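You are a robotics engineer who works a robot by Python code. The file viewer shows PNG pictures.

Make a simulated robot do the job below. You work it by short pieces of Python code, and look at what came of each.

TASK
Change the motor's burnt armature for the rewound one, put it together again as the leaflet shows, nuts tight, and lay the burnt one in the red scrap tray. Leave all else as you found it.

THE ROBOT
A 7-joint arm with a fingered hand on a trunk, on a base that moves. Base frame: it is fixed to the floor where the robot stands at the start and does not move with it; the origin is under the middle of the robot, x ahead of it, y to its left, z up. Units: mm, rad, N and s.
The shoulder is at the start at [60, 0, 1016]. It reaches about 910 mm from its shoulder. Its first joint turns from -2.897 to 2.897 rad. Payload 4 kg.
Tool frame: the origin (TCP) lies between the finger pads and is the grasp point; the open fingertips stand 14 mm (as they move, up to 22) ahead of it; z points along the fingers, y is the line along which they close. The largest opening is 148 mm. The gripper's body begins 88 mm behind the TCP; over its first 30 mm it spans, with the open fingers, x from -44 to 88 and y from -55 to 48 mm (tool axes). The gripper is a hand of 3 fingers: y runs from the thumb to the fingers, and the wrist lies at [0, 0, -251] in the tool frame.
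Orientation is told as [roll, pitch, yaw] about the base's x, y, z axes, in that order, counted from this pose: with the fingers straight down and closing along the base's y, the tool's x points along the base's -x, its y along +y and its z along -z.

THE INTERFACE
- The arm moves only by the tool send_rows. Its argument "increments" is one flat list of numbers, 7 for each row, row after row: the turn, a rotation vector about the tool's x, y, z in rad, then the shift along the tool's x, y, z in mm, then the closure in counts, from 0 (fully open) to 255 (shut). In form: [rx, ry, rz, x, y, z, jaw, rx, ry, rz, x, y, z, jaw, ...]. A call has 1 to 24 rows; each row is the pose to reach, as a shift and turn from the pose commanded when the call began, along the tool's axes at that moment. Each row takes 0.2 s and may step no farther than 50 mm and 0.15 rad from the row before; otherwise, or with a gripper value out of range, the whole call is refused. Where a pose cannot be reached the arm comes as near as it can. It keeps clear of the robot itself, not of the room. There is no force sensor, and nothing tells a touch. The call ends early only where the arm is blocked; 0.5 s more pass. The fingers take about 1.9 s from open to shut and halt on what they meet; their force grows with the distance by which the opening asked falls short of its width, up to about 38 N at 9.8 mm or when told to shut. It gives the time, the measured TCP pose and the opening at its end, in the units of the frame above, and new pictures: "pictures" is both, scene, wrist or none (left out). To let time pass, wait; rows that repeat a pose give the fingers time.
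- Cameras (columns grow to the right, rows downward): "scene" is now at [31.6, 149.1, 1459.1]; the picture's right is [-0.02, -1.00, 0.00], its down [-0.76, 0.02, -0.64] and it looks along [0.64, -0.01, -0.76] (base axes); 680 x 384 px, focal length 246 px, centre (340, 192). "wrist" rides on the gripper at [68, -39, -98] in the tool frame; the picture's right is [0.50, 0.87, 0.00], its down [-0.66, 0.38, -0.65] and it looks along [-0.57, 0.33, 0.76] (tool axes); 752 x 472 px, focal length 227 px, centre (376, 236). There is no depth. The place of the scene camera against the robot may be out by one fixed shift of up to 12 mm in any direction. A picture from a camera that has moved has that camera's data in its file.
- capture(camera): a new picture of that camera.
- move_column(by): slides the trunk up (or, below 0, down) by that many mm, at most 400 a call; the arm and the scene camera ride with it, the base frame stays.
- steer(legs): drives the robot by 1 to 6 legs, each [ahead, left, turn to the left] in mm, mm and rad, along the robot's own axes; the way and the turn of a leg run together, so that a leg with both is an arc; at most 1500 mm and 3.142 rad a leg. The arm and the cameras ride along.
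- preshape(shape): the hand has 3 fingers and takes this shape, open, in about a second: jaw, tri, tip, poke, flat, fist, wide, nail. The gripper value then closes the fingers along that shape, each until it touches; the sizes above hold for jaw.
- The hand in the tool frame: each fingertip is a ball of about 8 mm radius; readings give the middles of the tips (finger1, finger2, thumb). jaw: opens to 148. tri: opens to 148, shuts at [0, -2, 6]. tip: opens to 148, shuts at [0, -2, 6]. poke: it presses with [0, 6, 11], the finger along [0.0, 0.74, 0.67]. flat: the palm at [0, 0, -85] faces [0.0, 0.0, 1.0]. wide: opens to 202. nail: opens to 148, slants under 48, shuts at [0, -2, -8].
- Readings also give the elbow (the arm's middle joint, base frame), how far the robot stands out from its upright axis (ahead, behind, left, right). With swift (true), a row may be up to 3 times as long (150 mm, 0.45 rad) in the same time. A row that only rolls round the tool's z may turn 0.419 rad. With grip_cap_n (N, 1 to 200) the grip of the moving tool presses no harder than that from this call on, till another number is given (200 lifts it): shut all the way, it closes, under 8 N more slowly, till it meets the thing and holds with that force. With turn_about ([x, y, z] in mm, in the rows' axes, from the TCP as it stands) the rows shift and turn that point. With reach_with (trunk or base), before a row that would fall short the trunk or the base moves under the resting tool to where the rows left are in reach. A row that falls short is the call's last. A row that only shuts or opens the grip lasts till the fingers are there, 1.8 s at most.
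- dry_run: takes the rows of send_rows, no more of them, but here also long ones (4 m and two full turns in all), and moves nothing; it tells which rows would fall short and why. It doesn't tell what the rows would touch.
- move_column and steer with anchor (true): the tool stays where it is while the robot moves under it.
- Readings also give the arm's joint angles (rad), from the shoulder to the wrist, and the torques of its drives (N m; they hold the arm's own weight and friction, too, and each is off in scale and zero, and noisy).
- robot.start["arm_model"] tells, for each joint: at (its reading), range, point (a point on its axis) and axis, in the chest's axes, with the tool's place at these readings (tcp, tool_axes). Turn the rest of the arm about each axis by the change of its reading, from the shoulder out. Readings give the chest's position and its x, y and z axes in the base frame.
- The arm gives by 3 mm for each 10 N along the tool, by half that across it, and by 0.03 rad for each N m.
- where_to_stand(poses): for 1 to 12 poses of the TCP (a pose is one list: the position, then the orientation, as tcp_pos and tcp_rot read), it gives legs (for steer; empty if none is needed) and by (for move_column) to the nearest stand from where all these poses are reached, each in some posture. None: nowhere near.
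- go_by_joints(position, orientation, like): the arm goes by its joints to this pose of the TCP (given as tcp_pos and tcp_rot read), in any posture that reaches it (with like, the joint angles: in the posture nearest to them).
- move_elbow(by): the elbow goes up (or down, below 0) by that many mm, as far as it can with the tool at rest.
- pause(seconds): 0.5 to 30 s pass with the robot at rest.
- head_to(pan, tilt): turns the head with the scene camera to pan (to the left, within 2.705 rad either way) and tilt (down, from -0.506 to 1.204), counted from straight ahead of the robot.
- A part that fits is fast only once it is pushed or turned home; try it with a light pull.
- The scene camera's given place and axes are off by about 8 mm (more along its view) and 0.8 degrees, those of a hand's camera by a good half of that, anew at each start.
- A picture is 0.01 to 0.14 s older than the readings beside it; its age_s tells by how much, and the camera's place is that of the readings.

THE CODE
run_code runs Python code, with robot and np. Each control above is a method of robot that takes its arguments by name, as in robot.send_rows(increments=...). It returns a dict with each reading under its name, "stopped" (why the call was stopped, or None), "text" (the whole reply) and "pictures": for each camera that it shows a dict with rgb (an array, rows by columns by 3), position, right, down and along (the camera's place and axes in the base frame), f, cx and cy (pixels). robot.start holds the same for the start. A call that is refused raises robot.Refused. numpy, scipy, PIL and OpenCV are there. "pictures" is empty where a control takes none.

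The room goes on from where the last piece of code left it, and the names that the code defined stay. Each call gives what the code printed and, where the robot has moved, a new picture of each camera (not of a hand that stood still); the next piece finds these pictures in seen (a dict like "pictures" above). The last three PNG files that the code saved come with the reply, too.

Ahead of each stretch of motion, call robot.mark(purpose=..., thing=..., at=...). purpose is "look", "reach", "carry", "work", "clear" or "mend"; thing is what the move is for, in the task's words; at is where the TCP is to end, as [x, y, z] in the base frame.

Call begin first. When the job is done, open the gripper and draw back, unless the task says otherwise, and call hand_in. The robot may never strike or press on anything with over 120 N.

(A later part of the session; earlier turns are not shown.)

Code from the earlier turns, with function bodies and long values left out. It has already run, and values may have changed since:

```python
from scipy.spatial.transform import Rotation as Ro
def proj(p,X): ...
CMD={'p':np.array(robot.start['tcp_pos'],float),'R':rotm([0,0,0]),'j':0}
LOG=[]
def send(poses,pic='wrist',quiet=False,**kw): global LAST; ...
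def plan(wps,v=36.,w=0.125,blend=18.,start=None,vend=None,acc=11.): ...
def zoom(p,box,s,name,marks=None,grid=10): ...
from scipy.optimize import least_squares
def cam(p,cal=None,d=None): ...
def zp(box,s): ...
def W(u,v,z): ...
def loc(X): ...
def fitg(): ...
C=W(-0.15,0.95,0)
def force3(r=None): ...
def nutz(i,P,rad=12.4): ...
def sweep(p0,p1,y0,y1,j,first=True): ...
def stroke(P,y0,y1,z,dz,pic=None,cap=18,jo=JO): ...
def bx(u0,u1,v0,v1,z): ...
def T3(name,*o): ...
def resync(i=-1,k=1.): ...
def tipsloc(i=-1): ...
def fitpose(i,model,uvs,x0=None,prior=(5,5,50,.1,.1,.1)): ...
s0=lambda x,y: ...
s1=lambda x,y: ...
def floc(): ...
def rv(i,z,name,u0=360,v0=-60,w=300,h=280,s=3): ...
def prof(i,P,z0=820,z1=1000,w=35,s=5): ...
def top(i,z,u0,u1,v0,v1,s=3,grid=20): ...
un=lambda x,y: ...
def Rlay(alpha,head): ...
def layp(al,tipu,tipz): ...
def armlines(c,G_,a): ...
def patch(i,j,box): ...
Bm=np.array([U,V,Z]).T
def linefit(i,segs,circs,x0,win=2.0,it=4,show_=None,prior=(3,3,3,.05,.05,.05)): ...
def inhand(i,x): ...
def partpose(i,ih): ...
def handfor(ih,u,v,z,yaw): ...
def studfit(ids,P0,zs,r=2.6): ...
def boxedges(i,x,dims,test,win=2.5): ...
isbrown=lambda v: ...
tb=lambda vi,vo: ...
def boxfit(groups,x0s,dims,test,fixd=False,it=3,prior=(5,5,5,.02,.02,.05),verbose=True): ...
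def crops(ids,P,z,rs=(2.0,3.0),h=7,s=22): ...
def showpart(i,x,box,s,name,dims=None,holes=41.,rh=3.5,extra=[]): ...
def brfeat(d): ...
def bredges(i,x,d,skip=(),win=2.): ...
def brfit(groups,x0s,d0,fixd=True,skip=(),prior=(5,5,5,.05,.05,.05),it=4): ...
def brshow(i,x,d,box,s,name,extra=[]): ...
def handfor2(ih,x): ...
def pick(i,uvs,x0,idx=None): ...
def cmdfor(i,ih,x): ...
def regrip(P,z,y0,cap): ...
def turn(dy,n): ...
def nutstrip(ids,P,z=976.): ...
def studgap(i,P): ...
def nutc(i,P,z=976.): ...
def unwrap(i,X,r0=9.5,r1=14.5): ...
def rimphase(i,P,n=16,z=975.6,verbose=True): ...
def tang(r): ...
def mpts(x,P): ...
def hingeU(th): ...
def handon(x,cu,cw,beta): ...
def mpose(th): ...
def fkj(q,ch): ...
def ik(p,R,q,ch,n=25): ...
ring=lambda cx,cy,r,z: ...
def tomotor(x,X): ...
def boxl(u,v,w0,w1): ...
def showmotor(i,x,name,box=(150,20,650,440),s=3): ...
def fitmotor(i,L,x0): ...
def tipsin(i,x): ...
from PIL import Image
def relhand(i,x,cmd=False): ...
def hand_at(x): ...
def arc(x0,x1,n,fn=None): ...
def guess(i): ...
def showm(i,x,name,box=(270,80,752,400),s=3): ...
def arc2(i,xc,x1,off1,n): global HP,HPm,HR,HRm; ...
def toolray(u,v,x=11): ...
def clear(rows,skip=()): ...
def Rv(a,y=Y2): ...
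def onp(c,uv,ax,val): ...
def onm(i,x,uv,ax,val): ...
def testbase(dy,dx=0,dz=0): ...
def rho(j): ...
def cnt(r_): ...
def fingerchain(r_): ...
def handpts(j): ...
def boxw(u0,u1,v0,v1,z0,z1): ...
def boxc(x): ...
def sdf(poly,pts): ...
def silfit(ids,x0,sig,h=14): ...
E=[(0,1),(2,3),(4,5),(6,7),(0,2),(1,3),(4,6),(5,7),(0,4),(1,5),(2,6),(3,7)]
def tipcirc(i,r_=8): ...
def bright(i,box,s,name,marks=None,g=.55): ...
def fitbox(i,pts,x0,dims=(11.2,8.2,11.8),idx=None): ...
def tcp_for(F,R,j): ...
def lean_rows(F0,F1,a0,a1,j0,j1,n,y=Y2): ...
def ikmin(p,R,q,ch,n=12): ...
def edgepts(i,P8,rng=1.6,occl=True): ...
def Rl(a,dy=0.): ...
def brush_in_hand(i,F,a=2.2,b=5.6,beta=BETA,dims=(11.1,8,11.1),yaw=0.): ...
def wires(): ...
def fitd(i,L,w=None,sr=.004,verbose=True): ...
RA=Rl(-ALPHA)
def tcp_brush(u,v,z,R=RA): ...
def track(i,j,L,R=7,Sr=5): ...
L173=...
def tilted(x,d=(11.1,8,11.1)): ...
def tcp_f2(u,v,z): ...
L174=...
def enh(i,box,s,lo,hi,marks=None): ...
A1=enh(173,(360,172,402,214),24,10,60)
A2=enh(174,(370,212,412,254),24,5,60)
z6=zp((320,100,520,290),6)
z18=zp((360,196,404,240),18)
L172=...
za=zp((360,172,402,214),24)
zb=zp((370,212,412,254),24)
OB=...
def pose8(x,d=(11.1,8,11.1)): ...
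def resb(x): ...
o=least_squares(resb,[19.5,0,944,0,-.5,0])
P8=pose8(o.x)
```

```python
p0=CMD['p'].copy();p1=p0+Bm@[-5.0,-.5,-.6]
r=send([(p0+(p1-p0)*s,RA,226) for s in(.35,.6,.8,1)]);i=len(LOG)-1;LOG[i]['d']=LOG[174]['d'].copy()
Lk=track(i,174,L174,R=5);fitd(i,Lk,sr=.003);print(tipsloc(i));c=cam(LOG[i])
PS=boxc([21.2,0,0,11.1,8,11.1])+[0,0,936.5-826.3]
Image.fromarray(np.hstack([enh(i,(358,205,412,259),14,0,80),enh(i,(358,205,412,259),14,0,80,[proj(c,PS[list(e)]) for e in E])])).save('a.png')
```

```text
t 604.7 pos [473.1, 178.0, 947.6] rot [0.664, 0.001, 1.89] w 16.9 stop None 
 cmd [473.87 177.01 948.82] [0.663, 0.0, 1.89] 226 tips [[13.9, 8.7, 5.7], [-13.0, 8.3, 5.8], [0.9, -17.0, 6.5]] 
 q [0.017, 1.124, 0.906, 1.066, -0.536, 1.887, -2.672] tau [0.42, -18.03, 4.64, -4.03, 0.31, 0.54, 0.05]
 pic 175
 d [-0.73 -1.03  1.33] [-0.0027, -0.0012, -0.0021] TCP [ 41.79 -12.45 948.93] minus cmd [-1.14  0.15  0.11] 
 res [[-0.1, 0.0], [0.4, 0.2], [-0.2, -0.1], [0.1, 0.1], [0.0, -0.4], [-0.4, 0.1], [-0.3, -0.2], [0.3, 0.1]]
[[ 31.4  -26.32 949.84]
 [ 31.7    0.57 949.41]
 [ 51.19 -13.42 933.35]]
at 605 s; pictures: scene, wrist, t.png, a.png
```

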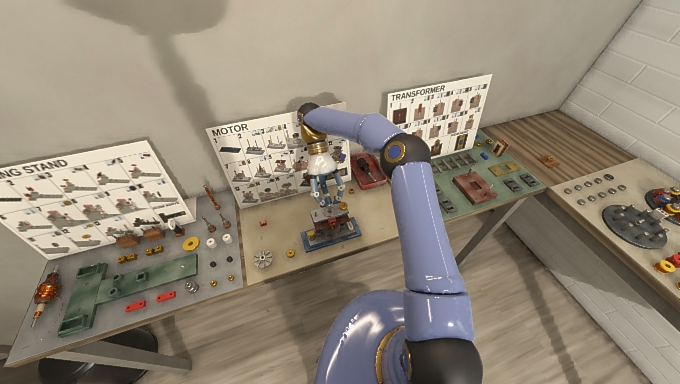

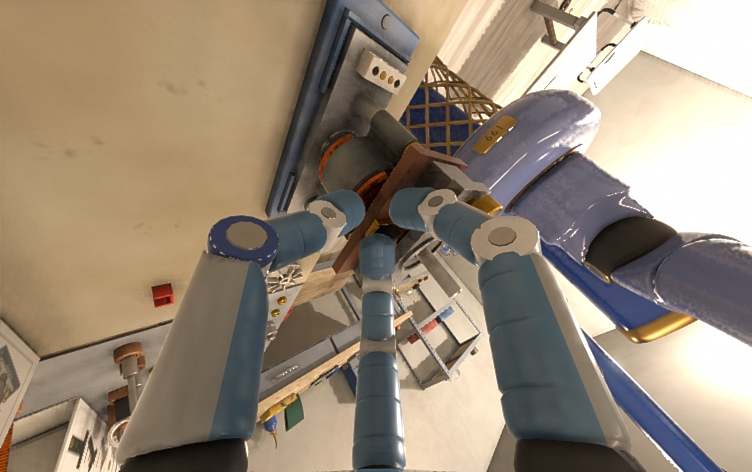

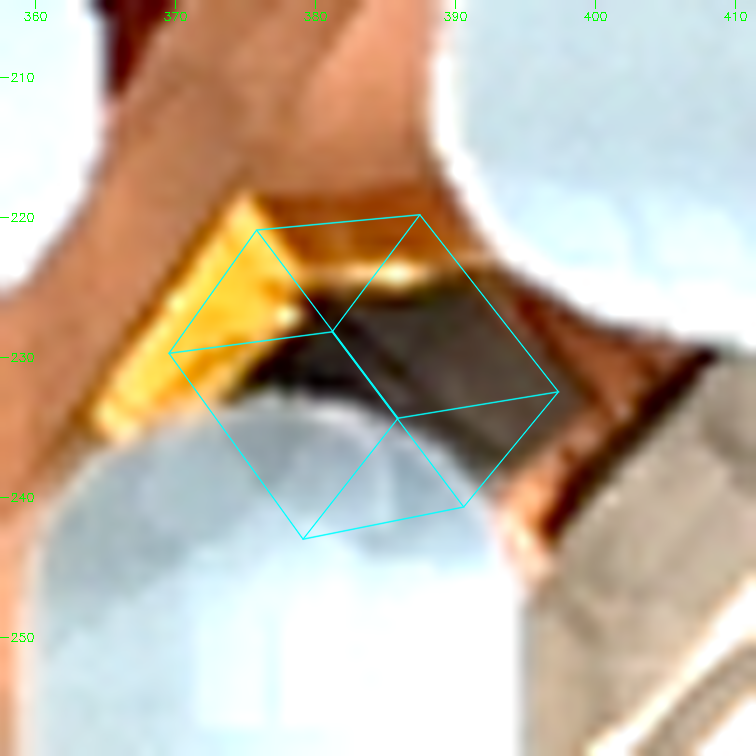

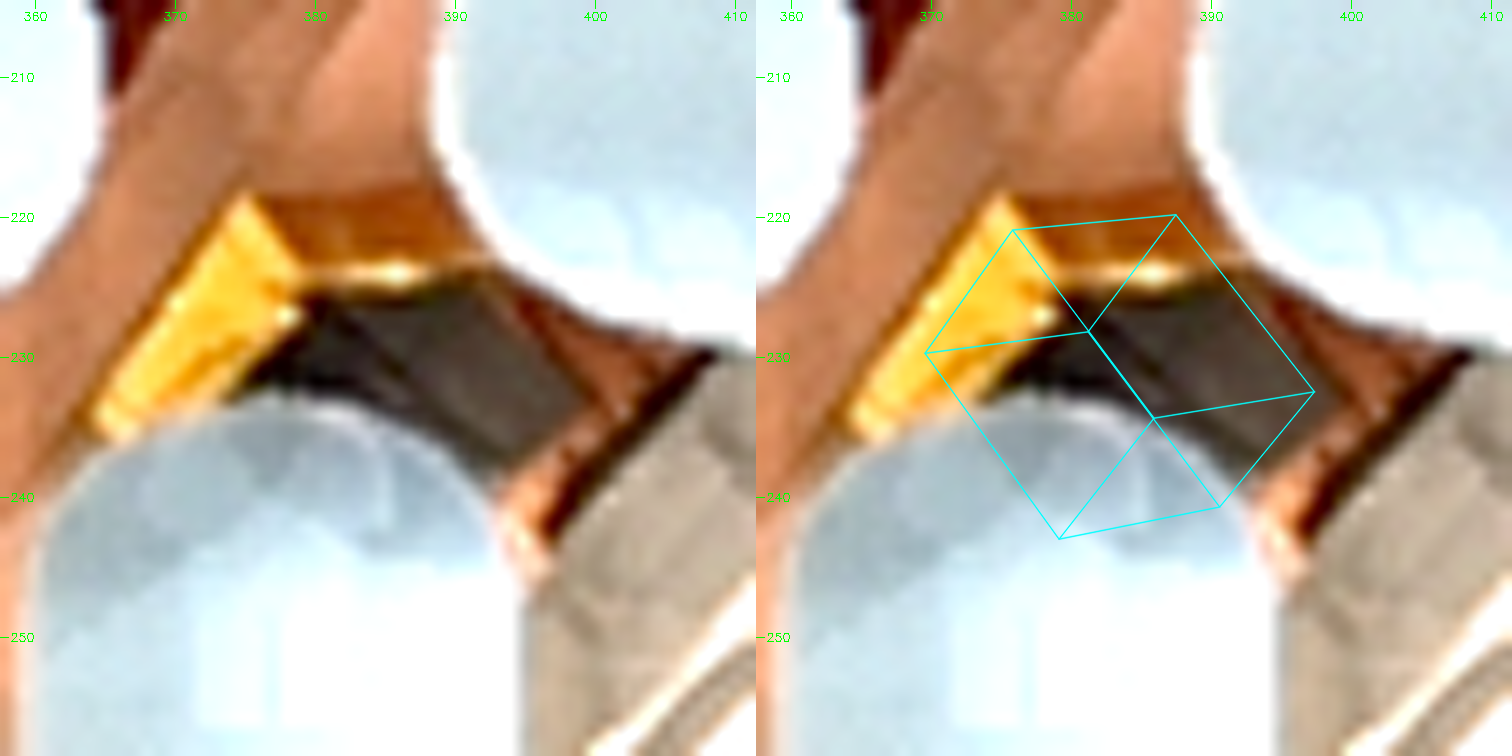

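```python
p0=CMD['p'].copy()
robot.mark(purpose='clear',thing='brush',at=[float(t) for t in W(50,1,971)])
r=send(plan([(p0+Bm@[6,0,1],RA,226,5),(W(50,1,971),RA,206,10)],blend=3));i=len(LOG)-1;LOG[i]['d']=LOG[173]['d'].copy()
Lk=track(i,173,L173[:8],R=5);fitd(i,Lk,sr=.003);c=cam(LOG[i])
Image.fromarray(np.hstack([enh(i,(355,165,405,215),15,0,80),enh(i,(355,165,405,215),15,0,80,[proj(c,PS[list(e)]) for e in E])])).save('a.png')
```

```text
t 606.0 pos [474.9, 192.1, 971.9] rot [0.662, 0.0, 1.892] w 28.4 stop None 
 cmd [476.31 192.14 971.  ] [0.663, 0.0, 1.89] 206.0 tips [[19.3, 11.1, 5.6], [-18.5, 10.6, 6.5], [0.0, -21.8, 6.2]] 
 q [-0.024, 1.112, 0.911, 0.997, -0.518, 1.946, -2.662] tau [0.04, -17.15, 4.22, -4.49, 0.23, 0.66, 0.0]
 pic 176
  lost (12.4, -6.85, 941.5) 0.74
 d [-0.95 -1.39  0.72] [-0.0047, 0.0007, -0.0054] TCP [ 47.7    0.02 972.62] minus cmd [-2.3  -0.98  1.62] 
 res [[0.2, 0.4], [-0.4, 0.0], [-0.1, 0.5], [0.1, 0.0], [0.9, 0.4], [-0.6, -0.6], [-0.3, -0.9]]
at 606 s; pictures: scene, wrist, t.png, a.png
```

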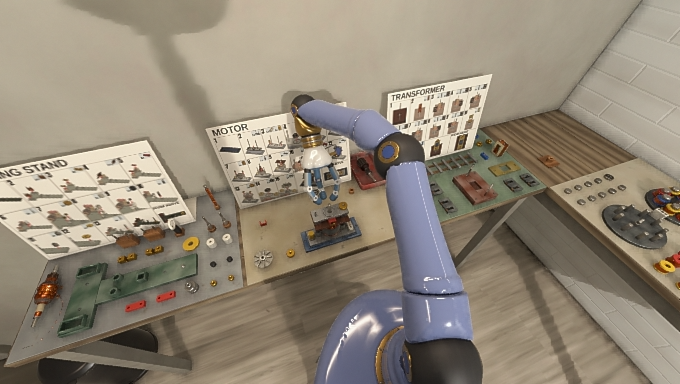

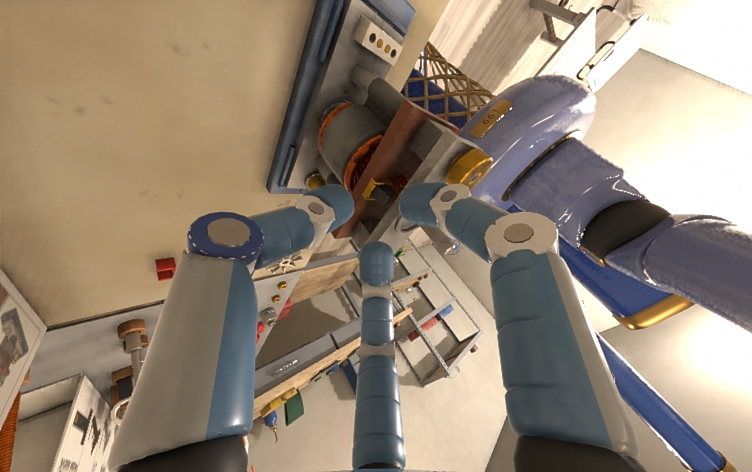

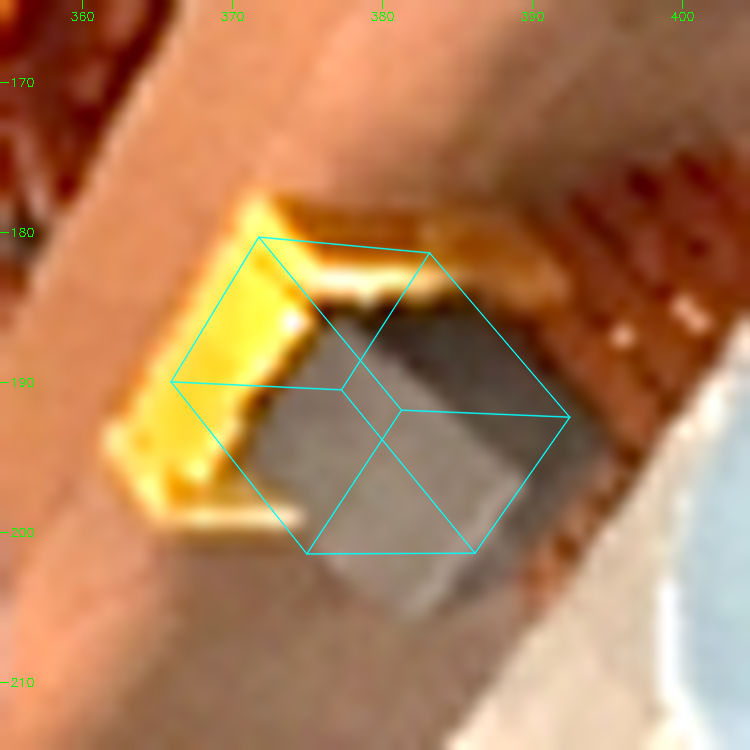

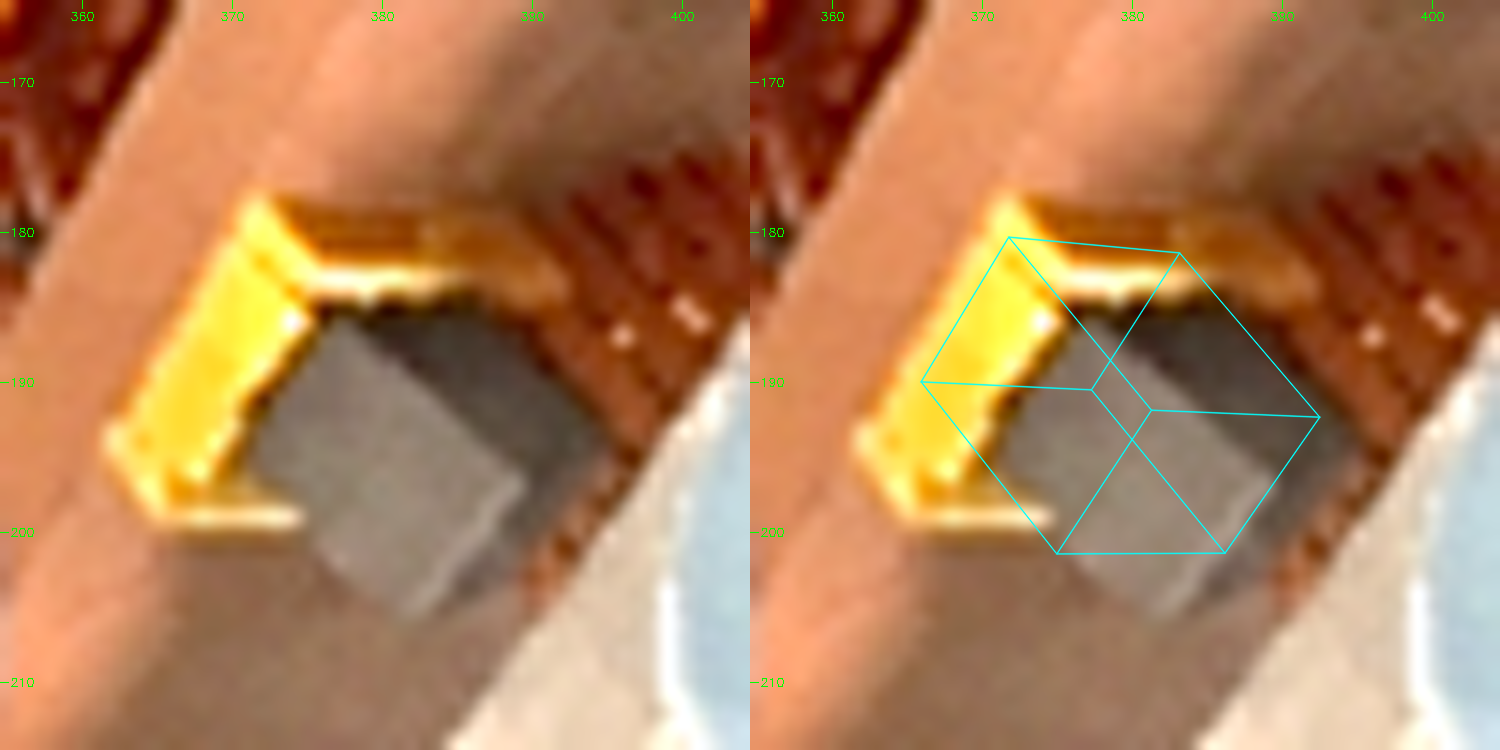

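```python
z15=zp((355,165,405,215),15);z14=zp((358,205,412,259),14)
OB=[(176,(4,5),[z15(345,322),z15(525,480)]),(176,(6,7),[z15(250,465),z15(410,622)]),(176,(5,7),[z15(525,480),z15(410,622)]),(176,(0,1),[z15(490,315),z15(612,437)]),(176,(1,5),[z15(612,437),z15(527,480)]),(176,(1,3),[z15(612,437),z15(520,570)]),
(175,(4,5),[z14(335,320),z14(490,470)]),(175,(0,1),[z14(490,285),z14(597,402)]),(175,(1,5),[z14(597,402),z14(497,472)])]
for sel in([176],[176,175]):
    OB_=OB;OB=[o_ for o_ in OB_ if o_[0] in sel]
    o=least_squares(lambda x:np.r_[resb(x),x[3]*10,x[5]*10],[20.5,0,943,0,-.3,0]);print(o.x.round(2),np.degrees(o.x[3:]).round(1),o.fun.round(1));print(np.round([loc(p) for p in pose8(o.x)],1).tolist());OB=OB_
```

```text
[ 19.74  -0.02 944.86  -0.03  -0.34  -0.04] [ -1.4 -19.4  -2.3] [-0.  -0.3 -0.1  0.3 -0.2  0.2 -0.2  0.4  0.1 -0.1  0.3 -0.3 -0.  -0.3
 -0.4]
[[16.2, -4.0, 937.9], [12.5, -3.6, 948.3], [16.5, 4.0, 937.7], [12.8, 4.3, 948.2], [26.6, -4.4, 941.5], [23.0, -4.0, 952.0], [27.0, 3.6, 941.4], [23.3, 4.0, 951.9]]
[ 19.07   0.4  944.33  -0.02  -0.32  -0.03] [ -1.3 -18.1  -1.6] [-0.2 -0.6 -0.1  0.2 -0.6 -0.1 -0.2  0.3  0.1 -0.3  0.2 -0.2  0.2  0.3
 -0.3  0.5  0.1  0.8  0.3 -0.2 -0.3]
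[[15.4, -3.6, 937.4], [12.0, -3.3, 947.9], [15.6, 4.4, 937.3], [12.2, 4.7, 947.8], [25.9, -3.9, 940.9], [22.5, -3.6, 951.4], [26.2, 4.1, 940.7], [22.7, 4.4, 951.3]]
at 606 s; pictures: none, as the robot has not moved
```

```python
T2=np.array([-18.5,10.7,6.2]);off=np.array([-1.8,-.3,.3])
rows=plan([(tcp_f2(33,.3,968),RA,206,8),(tcp_f2(29.8,.3,960.5),RA,206,5)],blend=3);print(clear(rows[-1:]))
robot.mark(purpose='mend',thing='brush',at=[float(t) for t in tcp_f2(29,.3,954)])
r=send(rows);i=len(LOG)-1;LOG[i]['d']=LOG[174]['d'].copy()
Lk=track(i,174,L174,R=5);fitd(i,Lk,sr=.003);print(tipsloc(i));c=cam(LOG[i])
bright(i,(320,100,520,290),6,'a.png',[proj(c,l) for l in wires()[:18]]+[np.array([m[1]]) for m in Lk],g=.6)
Image.fromarray(np.hstack([enh(i,(350,200,404,254),14,0,80),enh(i,(350,200,404,254),14,0,80,[proj(c,PS[list(e)]) for e in E])])).save('b.png')
```

```text
{'foot': (87.5, 0), 'body': (22.8, 0), 'plate': (16.0, 0), 'caps': (0.8, 0), 'brk': (3.7, 0), 'shaft': (19.2, 0), 'nutR': (9.8, 0), 'studL': (38.1, 0), 'capac': (91.1, 0), 'peg': (115.4, 0), 'bearing': (124.5, 0), 'mat': (106.2, 0), 'fan': (218.1, 0), 'nutL': (170.5, 0), 'leaf': (11.8, 0)}
t 607.4 pos [475.8, 171.3, 957.8] rot [0.664, 0.0, 1.89] w 28.5 stop None 
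 cmd [476.4  172.26 958.5 ] [0.663, 0.0, 1.89] 206.0 tips [[19.3, 11.1, 5.6], [-18.5, 10.6, 6.5], [0.0, -21.8, 6.2]] 
 q [0.026, 1.107, 0.904, 1.061, -0.531, 1.906, -2.684] tau [0.07, -17.42, 4.46, -4.42, 0.21, 0.51, 0.02]
 pic 177
  lost (29.6, -51.56, 928.6) 0.78
  lost (29.6, -51.56, 936.5) 0.82
  lost (-29.6, -51.56, 936.5) 0.75
  lost (20.4, -51.9, 962.5) 0.55
  lost (29.6, -6.85, 936.5) 0.81
  lost (29.6, -6.85, 941.5) 0.82
 d [-0.95 -0.84  0.97] [-0.0001, 0.0001, 0.0001] TCP [ 42.03 -19.47 958.77] minus cmd [-1.82 -1.57  0.27] 
 res [[0.1, -0.3], [-0.1, 0.3]]
[[ 29.84 -38.77 961.21]
 [ 29.67  -0.97 960.19]
 [ 55.38 -19.47 940.45]]
at 607 s; pictures: scene, wrist, a.png, t.png, b.png
```

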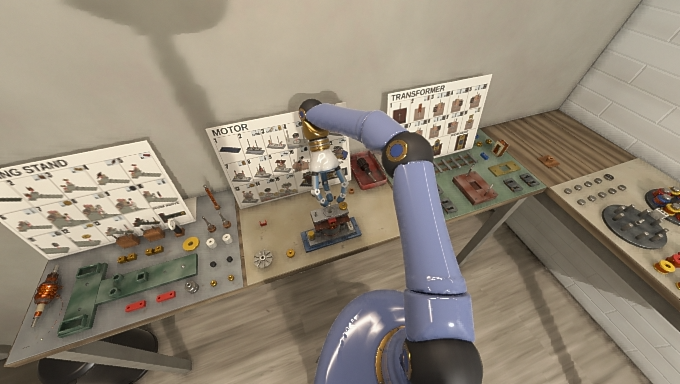

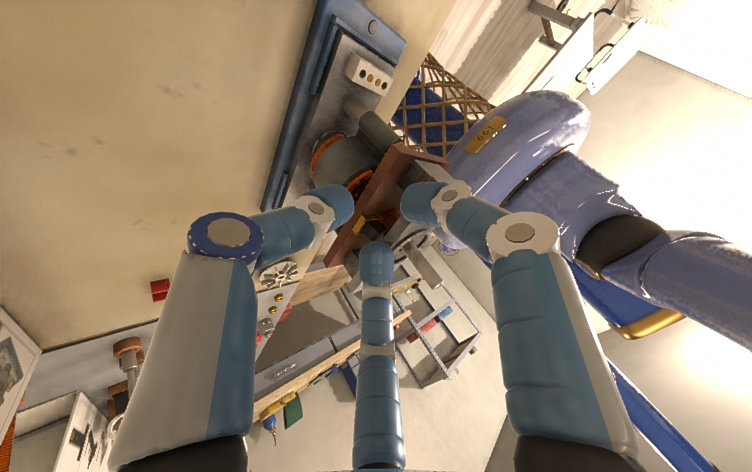

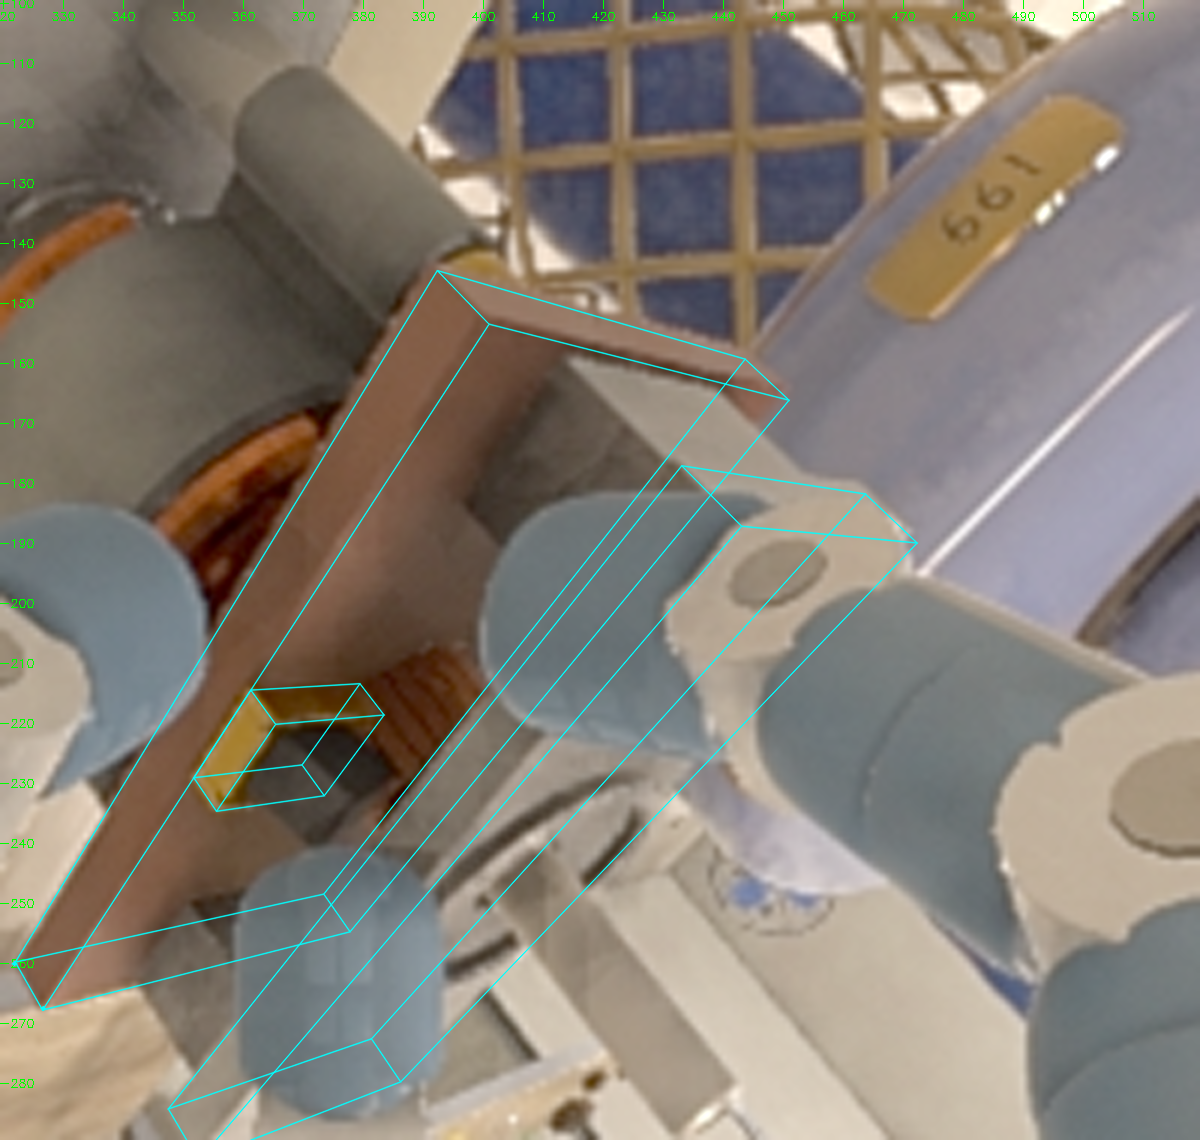

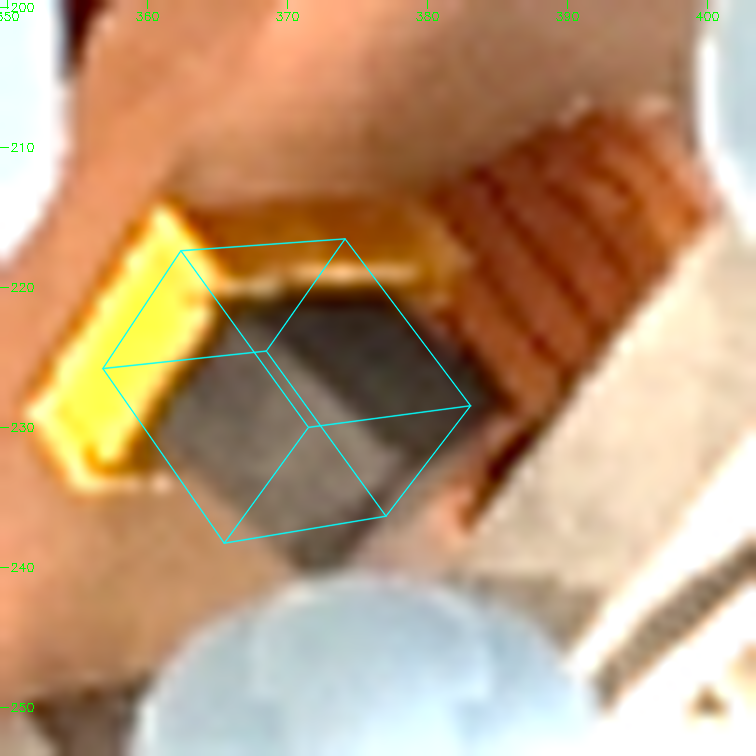

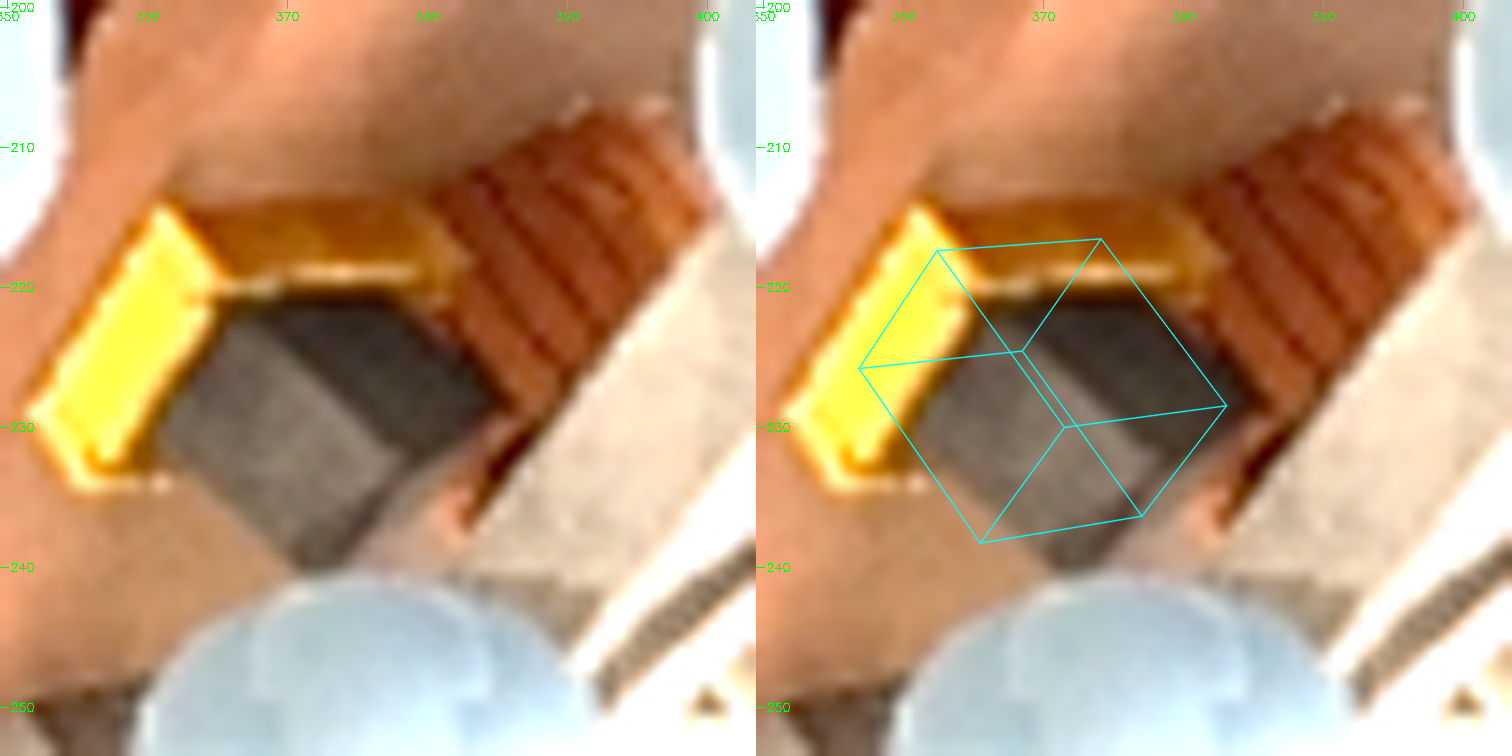

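```python
z6=zp((320,100,520,290),6);z14c=zp((350,200,404,254),14)
L177=[((29.6,-51.56,928.6),z6(436,266)),((29.6,-51.56,936.5),z6(488,320)),((-29.6,-51.56,936.5),z6(790,398)),((29.6,51.56,928.6),z6(14,962)),((29.6,51.56,936.5),z6(42,1012)),((29.6,-6.85,936.5),z14c(162,198)),((29.6,-6.85,941.5),z14c(225,283)),((29.6,6.85,936.5),z14c(22,412)),((29.6,6.85,941.5),z14c(78,492))]
fitd(177,L177,sr=.004);print(tipsloc(177))
OB=[o_ for o_ in OB if o_[0]==176]+[(177,(4,5),[z14c(255,325),z14c(400,462)]),(177,(6,7),[z14c(160,440),z14c(300,572)]),(177,(5,7),[z14c(400,462),z14c(325,565)]),(177,(0,1),[z14c(395,300),z14c(505,408)]),(177,(1,5),[z14c(505,408),z14c(405,465)])]
o=least_squares(lambda x:np.r_[resb(x),x[3]*10,x[5]*10],[20.5,0,943,0,-.3,0]);print(o.x.round(2),np.degrees(o.x[3:]).round(1),o.fun.round(1));print(np.round([loc(p) for p in pose8(o.x)],1).tolist())
```

```text
d [-1.46 -0.42  0.87] [-0.0016, -0.0009, 0.0003] TCP [ 41.52 -19.04 958.67] minus cmd [-2.33 -1.14  0.17] 
 res [[0.0, -0.0], [0.0, -0.1], [-0.1, -0.1], [-0.1, -0.0], [-0.2, -0.3], [-0.0, 0.5], [-0.4, 0.2], [0.5, -0.0], [0.3, -0.2]]
[[ 29.34 -38.35 961.12]
 [ 29.16  -0.55 960.05]
 [ 54.88 -19.07 940.37]]
[ 18.57   0.75 943.83  -0.    -0.3   -0.04] [ -0.2 -17.   -2.6] [-0.1 -0.4 -0.1  0.3 -1.1 -0.5 -0.4  0.2 -0.  -0.8  0.1 -0.3 -0.1 -0.2
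  0.3  0.   1.   0.6  0.2  0.4  0.4  0.7  0.6 -0.  -0.4]
[[14.7, -3.1, 936.9], [11.5, -3.0, 947.5], [15.1, 4.9, 936.9], [11.8, 5.0, 947.5], [25.3, -3.5, 940.1], [22.1, -3.4, 950.8], [25.7, 4.4, 940.2], [22.4, 4.6, 950.8]]
at 607 s; pictures: none, as the robot has not moved
```

```python
import inspect
print(L177); print(E); print(OB)
from PIL import Image
Image.fromarray(LOG[177]['rgb']).resize((1504,944),Image.BICUBIC).save('full.png')
print(tipsloc(177))
```

```text
[((29.6, -51.56, 928.6), (392.1666666666667, 143.83333333333334)), ((29.6, -51.56, 936.5), (400.8333333333333, 152.83333333333334)), ((-29.6, -51.56, 936.5), (451.16666666666663, 165.83333333333331)), ((29.6, 51.56, 928.6), (321.8333333333333, 259.83333333333337)), ((29.6, 51.56, 936.5), (326.5, 268.16666666666663)), ((29.6, -6.85, 936.5), (361.07142857142856, 213.64285714285714)), ((29.6, -6.85, 941.5), (365.57142857142856, 219.71428571428572)), ((29.6, 6.85, 936.5), (351.07142857142856, 228.92857142857142)), ((29.6, 6.85, 941.5), (355.07142857142856, 234.64285714285714))]
[(0, 1), (2, 3), (4, 5), (6, 7), (0, 2), (1, 3), (4, 6), (5, 7), (0, 4), (1, 5), (2, 6), (3, 7)]
[(176, (4, 5), [(377.5, 185.96666666666667), (389.5, 196.5)]), (176, (6, 7), [(371.1666666666667, 195.5), (381.8333333333333, 205.96666666666667)]), (176, (5, 7), [(389.5, 196.5), (381.8333333333333, 205.96666666666667)]), (176, (0, 1), [(387.1666666666667, 185.5), (395.3, 193.63333333333333)]), (176, (1, 5), [(395.3, 193.63333333333333), (389.6333333333333, 196.5)]), (176, (1, 3), [(395.3, 193.63333333333333), (389.1666666666667, 202.5)]), (177, (4, 5), [(367.7142857142857, 222.71428571428572), (378.07142857142856, 232.5)]), (177, (6, 7), [(360.92857142857144, 230.92857142857142), (370.92857142857144, 240.35714285714286)]), (177, (5, 7),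 [(378.07142857142856, 232.5), (372.7142857142857, 239.85714285714286)]), (177, (0, 1), [(377.7142857142857, 220.92857142857142), (385.57142857142856, 228.64285714285714)]), (177, (1, 5), [(385.57142857142856, 228.64285714285714), (378.42857142857144, 232.71428571428572)])]
[[ 29.34 -38.35 961.12]
 [ 29.16  -0.55 960.05]
 [ 54.88 -19.07 940.37]]
at 607 s; pictures: full.png
```

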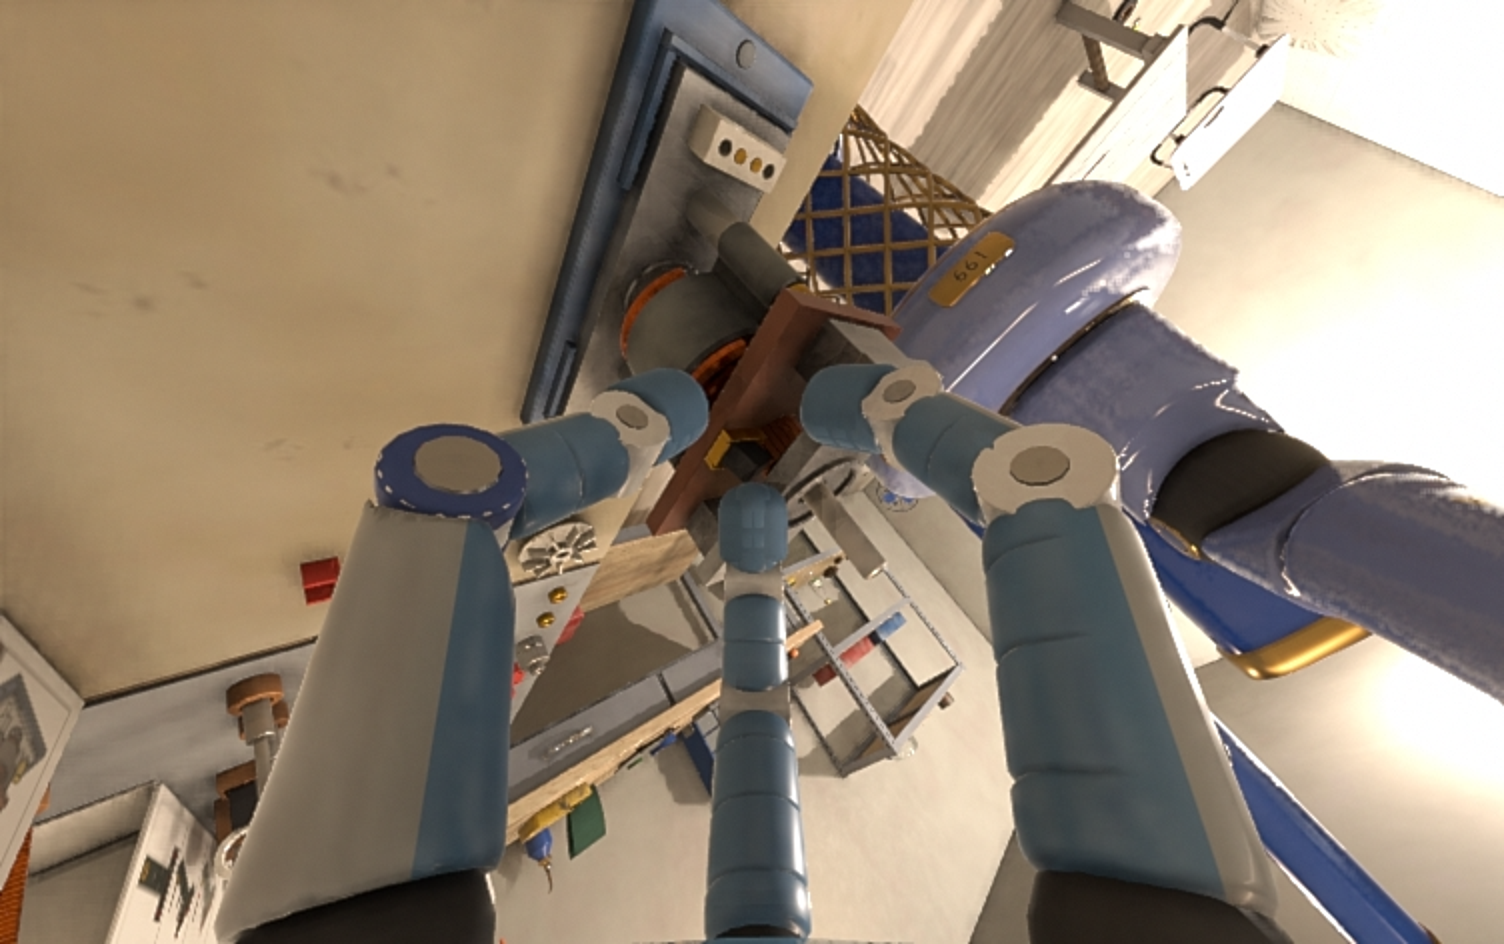

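```python
c=cam(LOG[177])
bright(177,(330,190,420,270),12,'a.png',[proj(c,PS[list(e)]) for e in E]+tipcirc(177))
bright(177,(330,190,420,270),12,'b.png',None)
o=least_squares(resb,[20,0,945,0,-.3,0]);print(o.x,np.round(o.fun,1));print(np.round([loc(p) for p in pose8(o.x)],1))
```

```text
[ 18.62   0.74 943.85  -0.    -0.3   -0.05] [-0.  -0.3 -0.1  0.4 -1.1 -0.5 -0.5  0.1 -0.  -0.9  0.  -0.3 -0.  -0.1
  0.3  0.   1.   0.6  0.2  0.3  0.4  0.7  0.6]
[[ 14.7  -3.  936.9]
 [ 11.5  -2.9 947.5]
 [ 15.2   5.  936.9]
 [ 11.9   5.1 947.5]
 [ 25.3  -3.6 940.2]
 [ 22.1  -3.5 950.8]
 [ 25.8   4.4 940.2]
 [ 22.5   4.5 950.8]]
at 607 s; pictures: a.png, b.png
```

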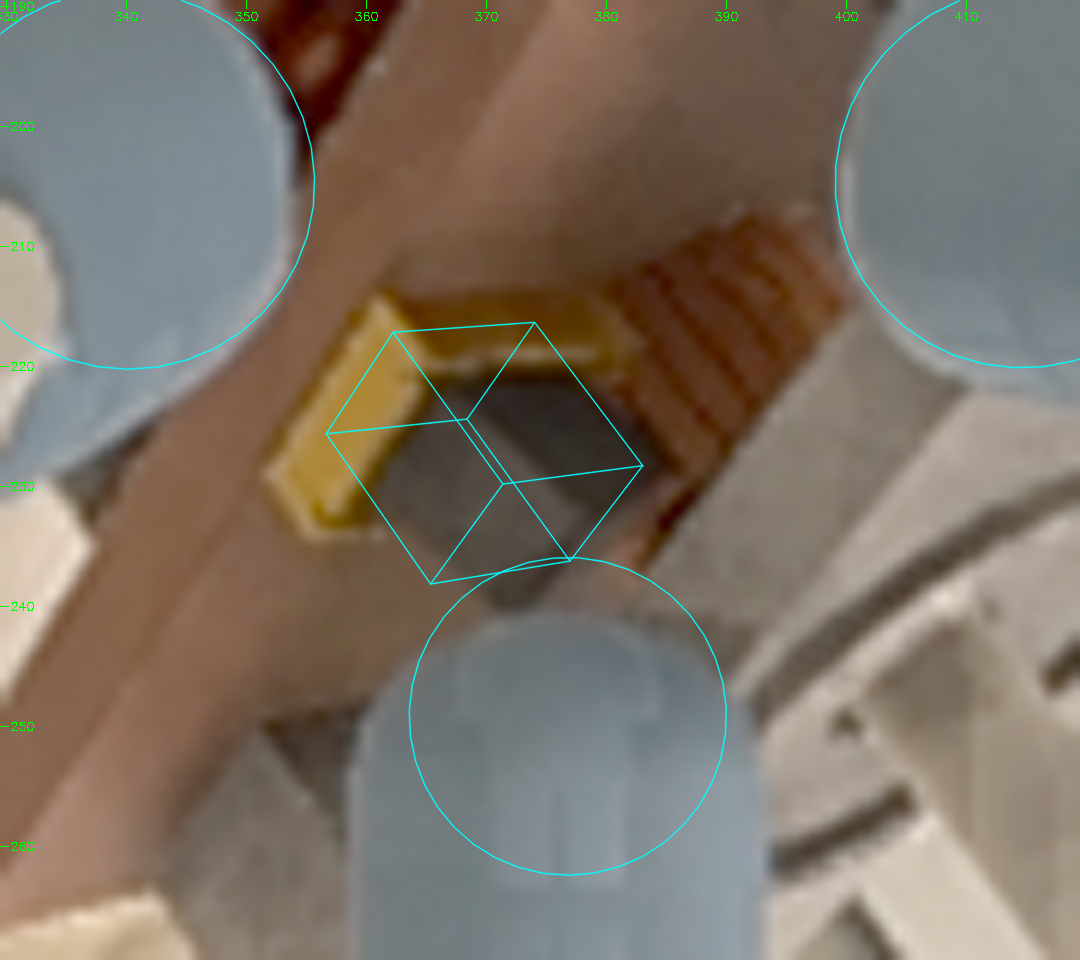

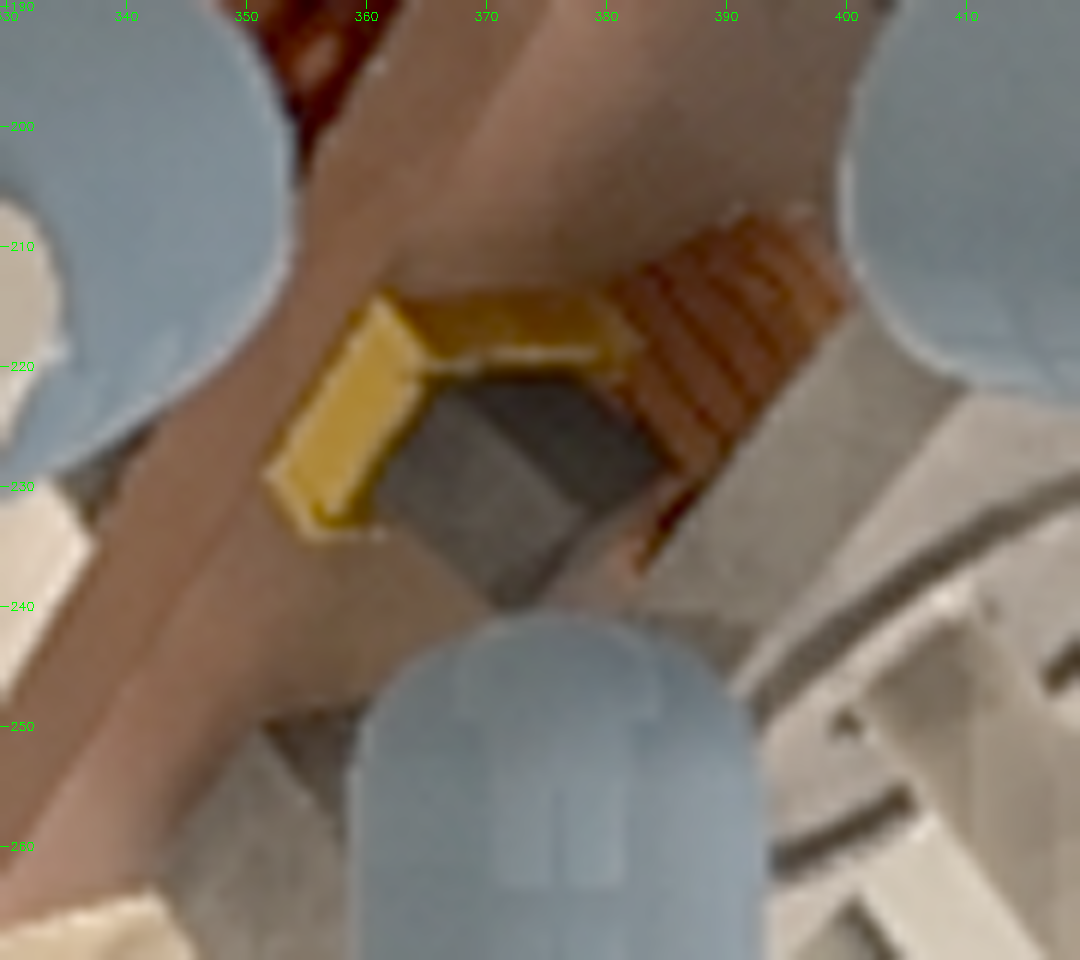

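```python
p0=CMD['p'].copy();f0=tipsloc(177)[1]
def pf(u,v,z): return p0+Bm@(np.array([u,v,z])-f0)
robot.mark(purpose='mend',thing='back brush',at=pf(29.2,0,954.3).round(1).tolist())
send([(pf(29.2,-.2,958),RA,206),(pf(29.2,0,956),RA,206),(pf(29.2,0,955),RA,206),(pf(29.2,0,954.3),RA,206)])
i=len(LOG)-1
L=track(i,177,L177,R=5);fitd(i,L);print(tipsloc(i))
c=cam(LOG[i])
bright(i,(330,190,420,270),12,'a.png',[proj(c,pose8(o.x)[list(e)]) for e in E]+tipcirc(i))
bright(i,(330,190,420,270),12,'b.png',None)
```

```text
t 608.4 pos [475.3, 173.2, 950.6] rot [0.664, 0.0, 1.89] w 28.8 stop None 
 cmd [476.27 172.8  952.75] [0.663, 0.0, 1.89] 206 tips [[19.3, 11.1, 5.6], [-18.5, 10.6, 6.5], [0.0, -21.8, 6.2]] 
 q [0.024, 1.115, 0.901, 1.063, -0.534, 1.895, -2.683] tau [-0.09, -17.15, 4.16, -4.33, 0.2, 0.65, 0.0]
 pic 178
  lost (29.6, -51.56, 928.6) 0.85
  lost (-29.6, -51.56, 936.5) 0.79
  lost (29.6, 6.85, 941.5) 0.77
 d [-1.16 -1.3   2.05] [-0.0007, -0.0, -0.0001] TCP [ 41.94 -17.97 952.65] minus cmd [-1.95 -0.62 -0.1 ] 
 res [[-0.3, -0.2], [-0.2, -0.4], [-0.3, 0.2], [0.1, 0.4], [0.1, 0.3], [0.6, -0.3]]
[[ 29.75 -37.27 955.09]
 [ 29.59   0.53 954.05]
 [ 55.29 -17.98 934.33]]
at 608 s; pictures: scene, wrist, a.png, b.png
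```

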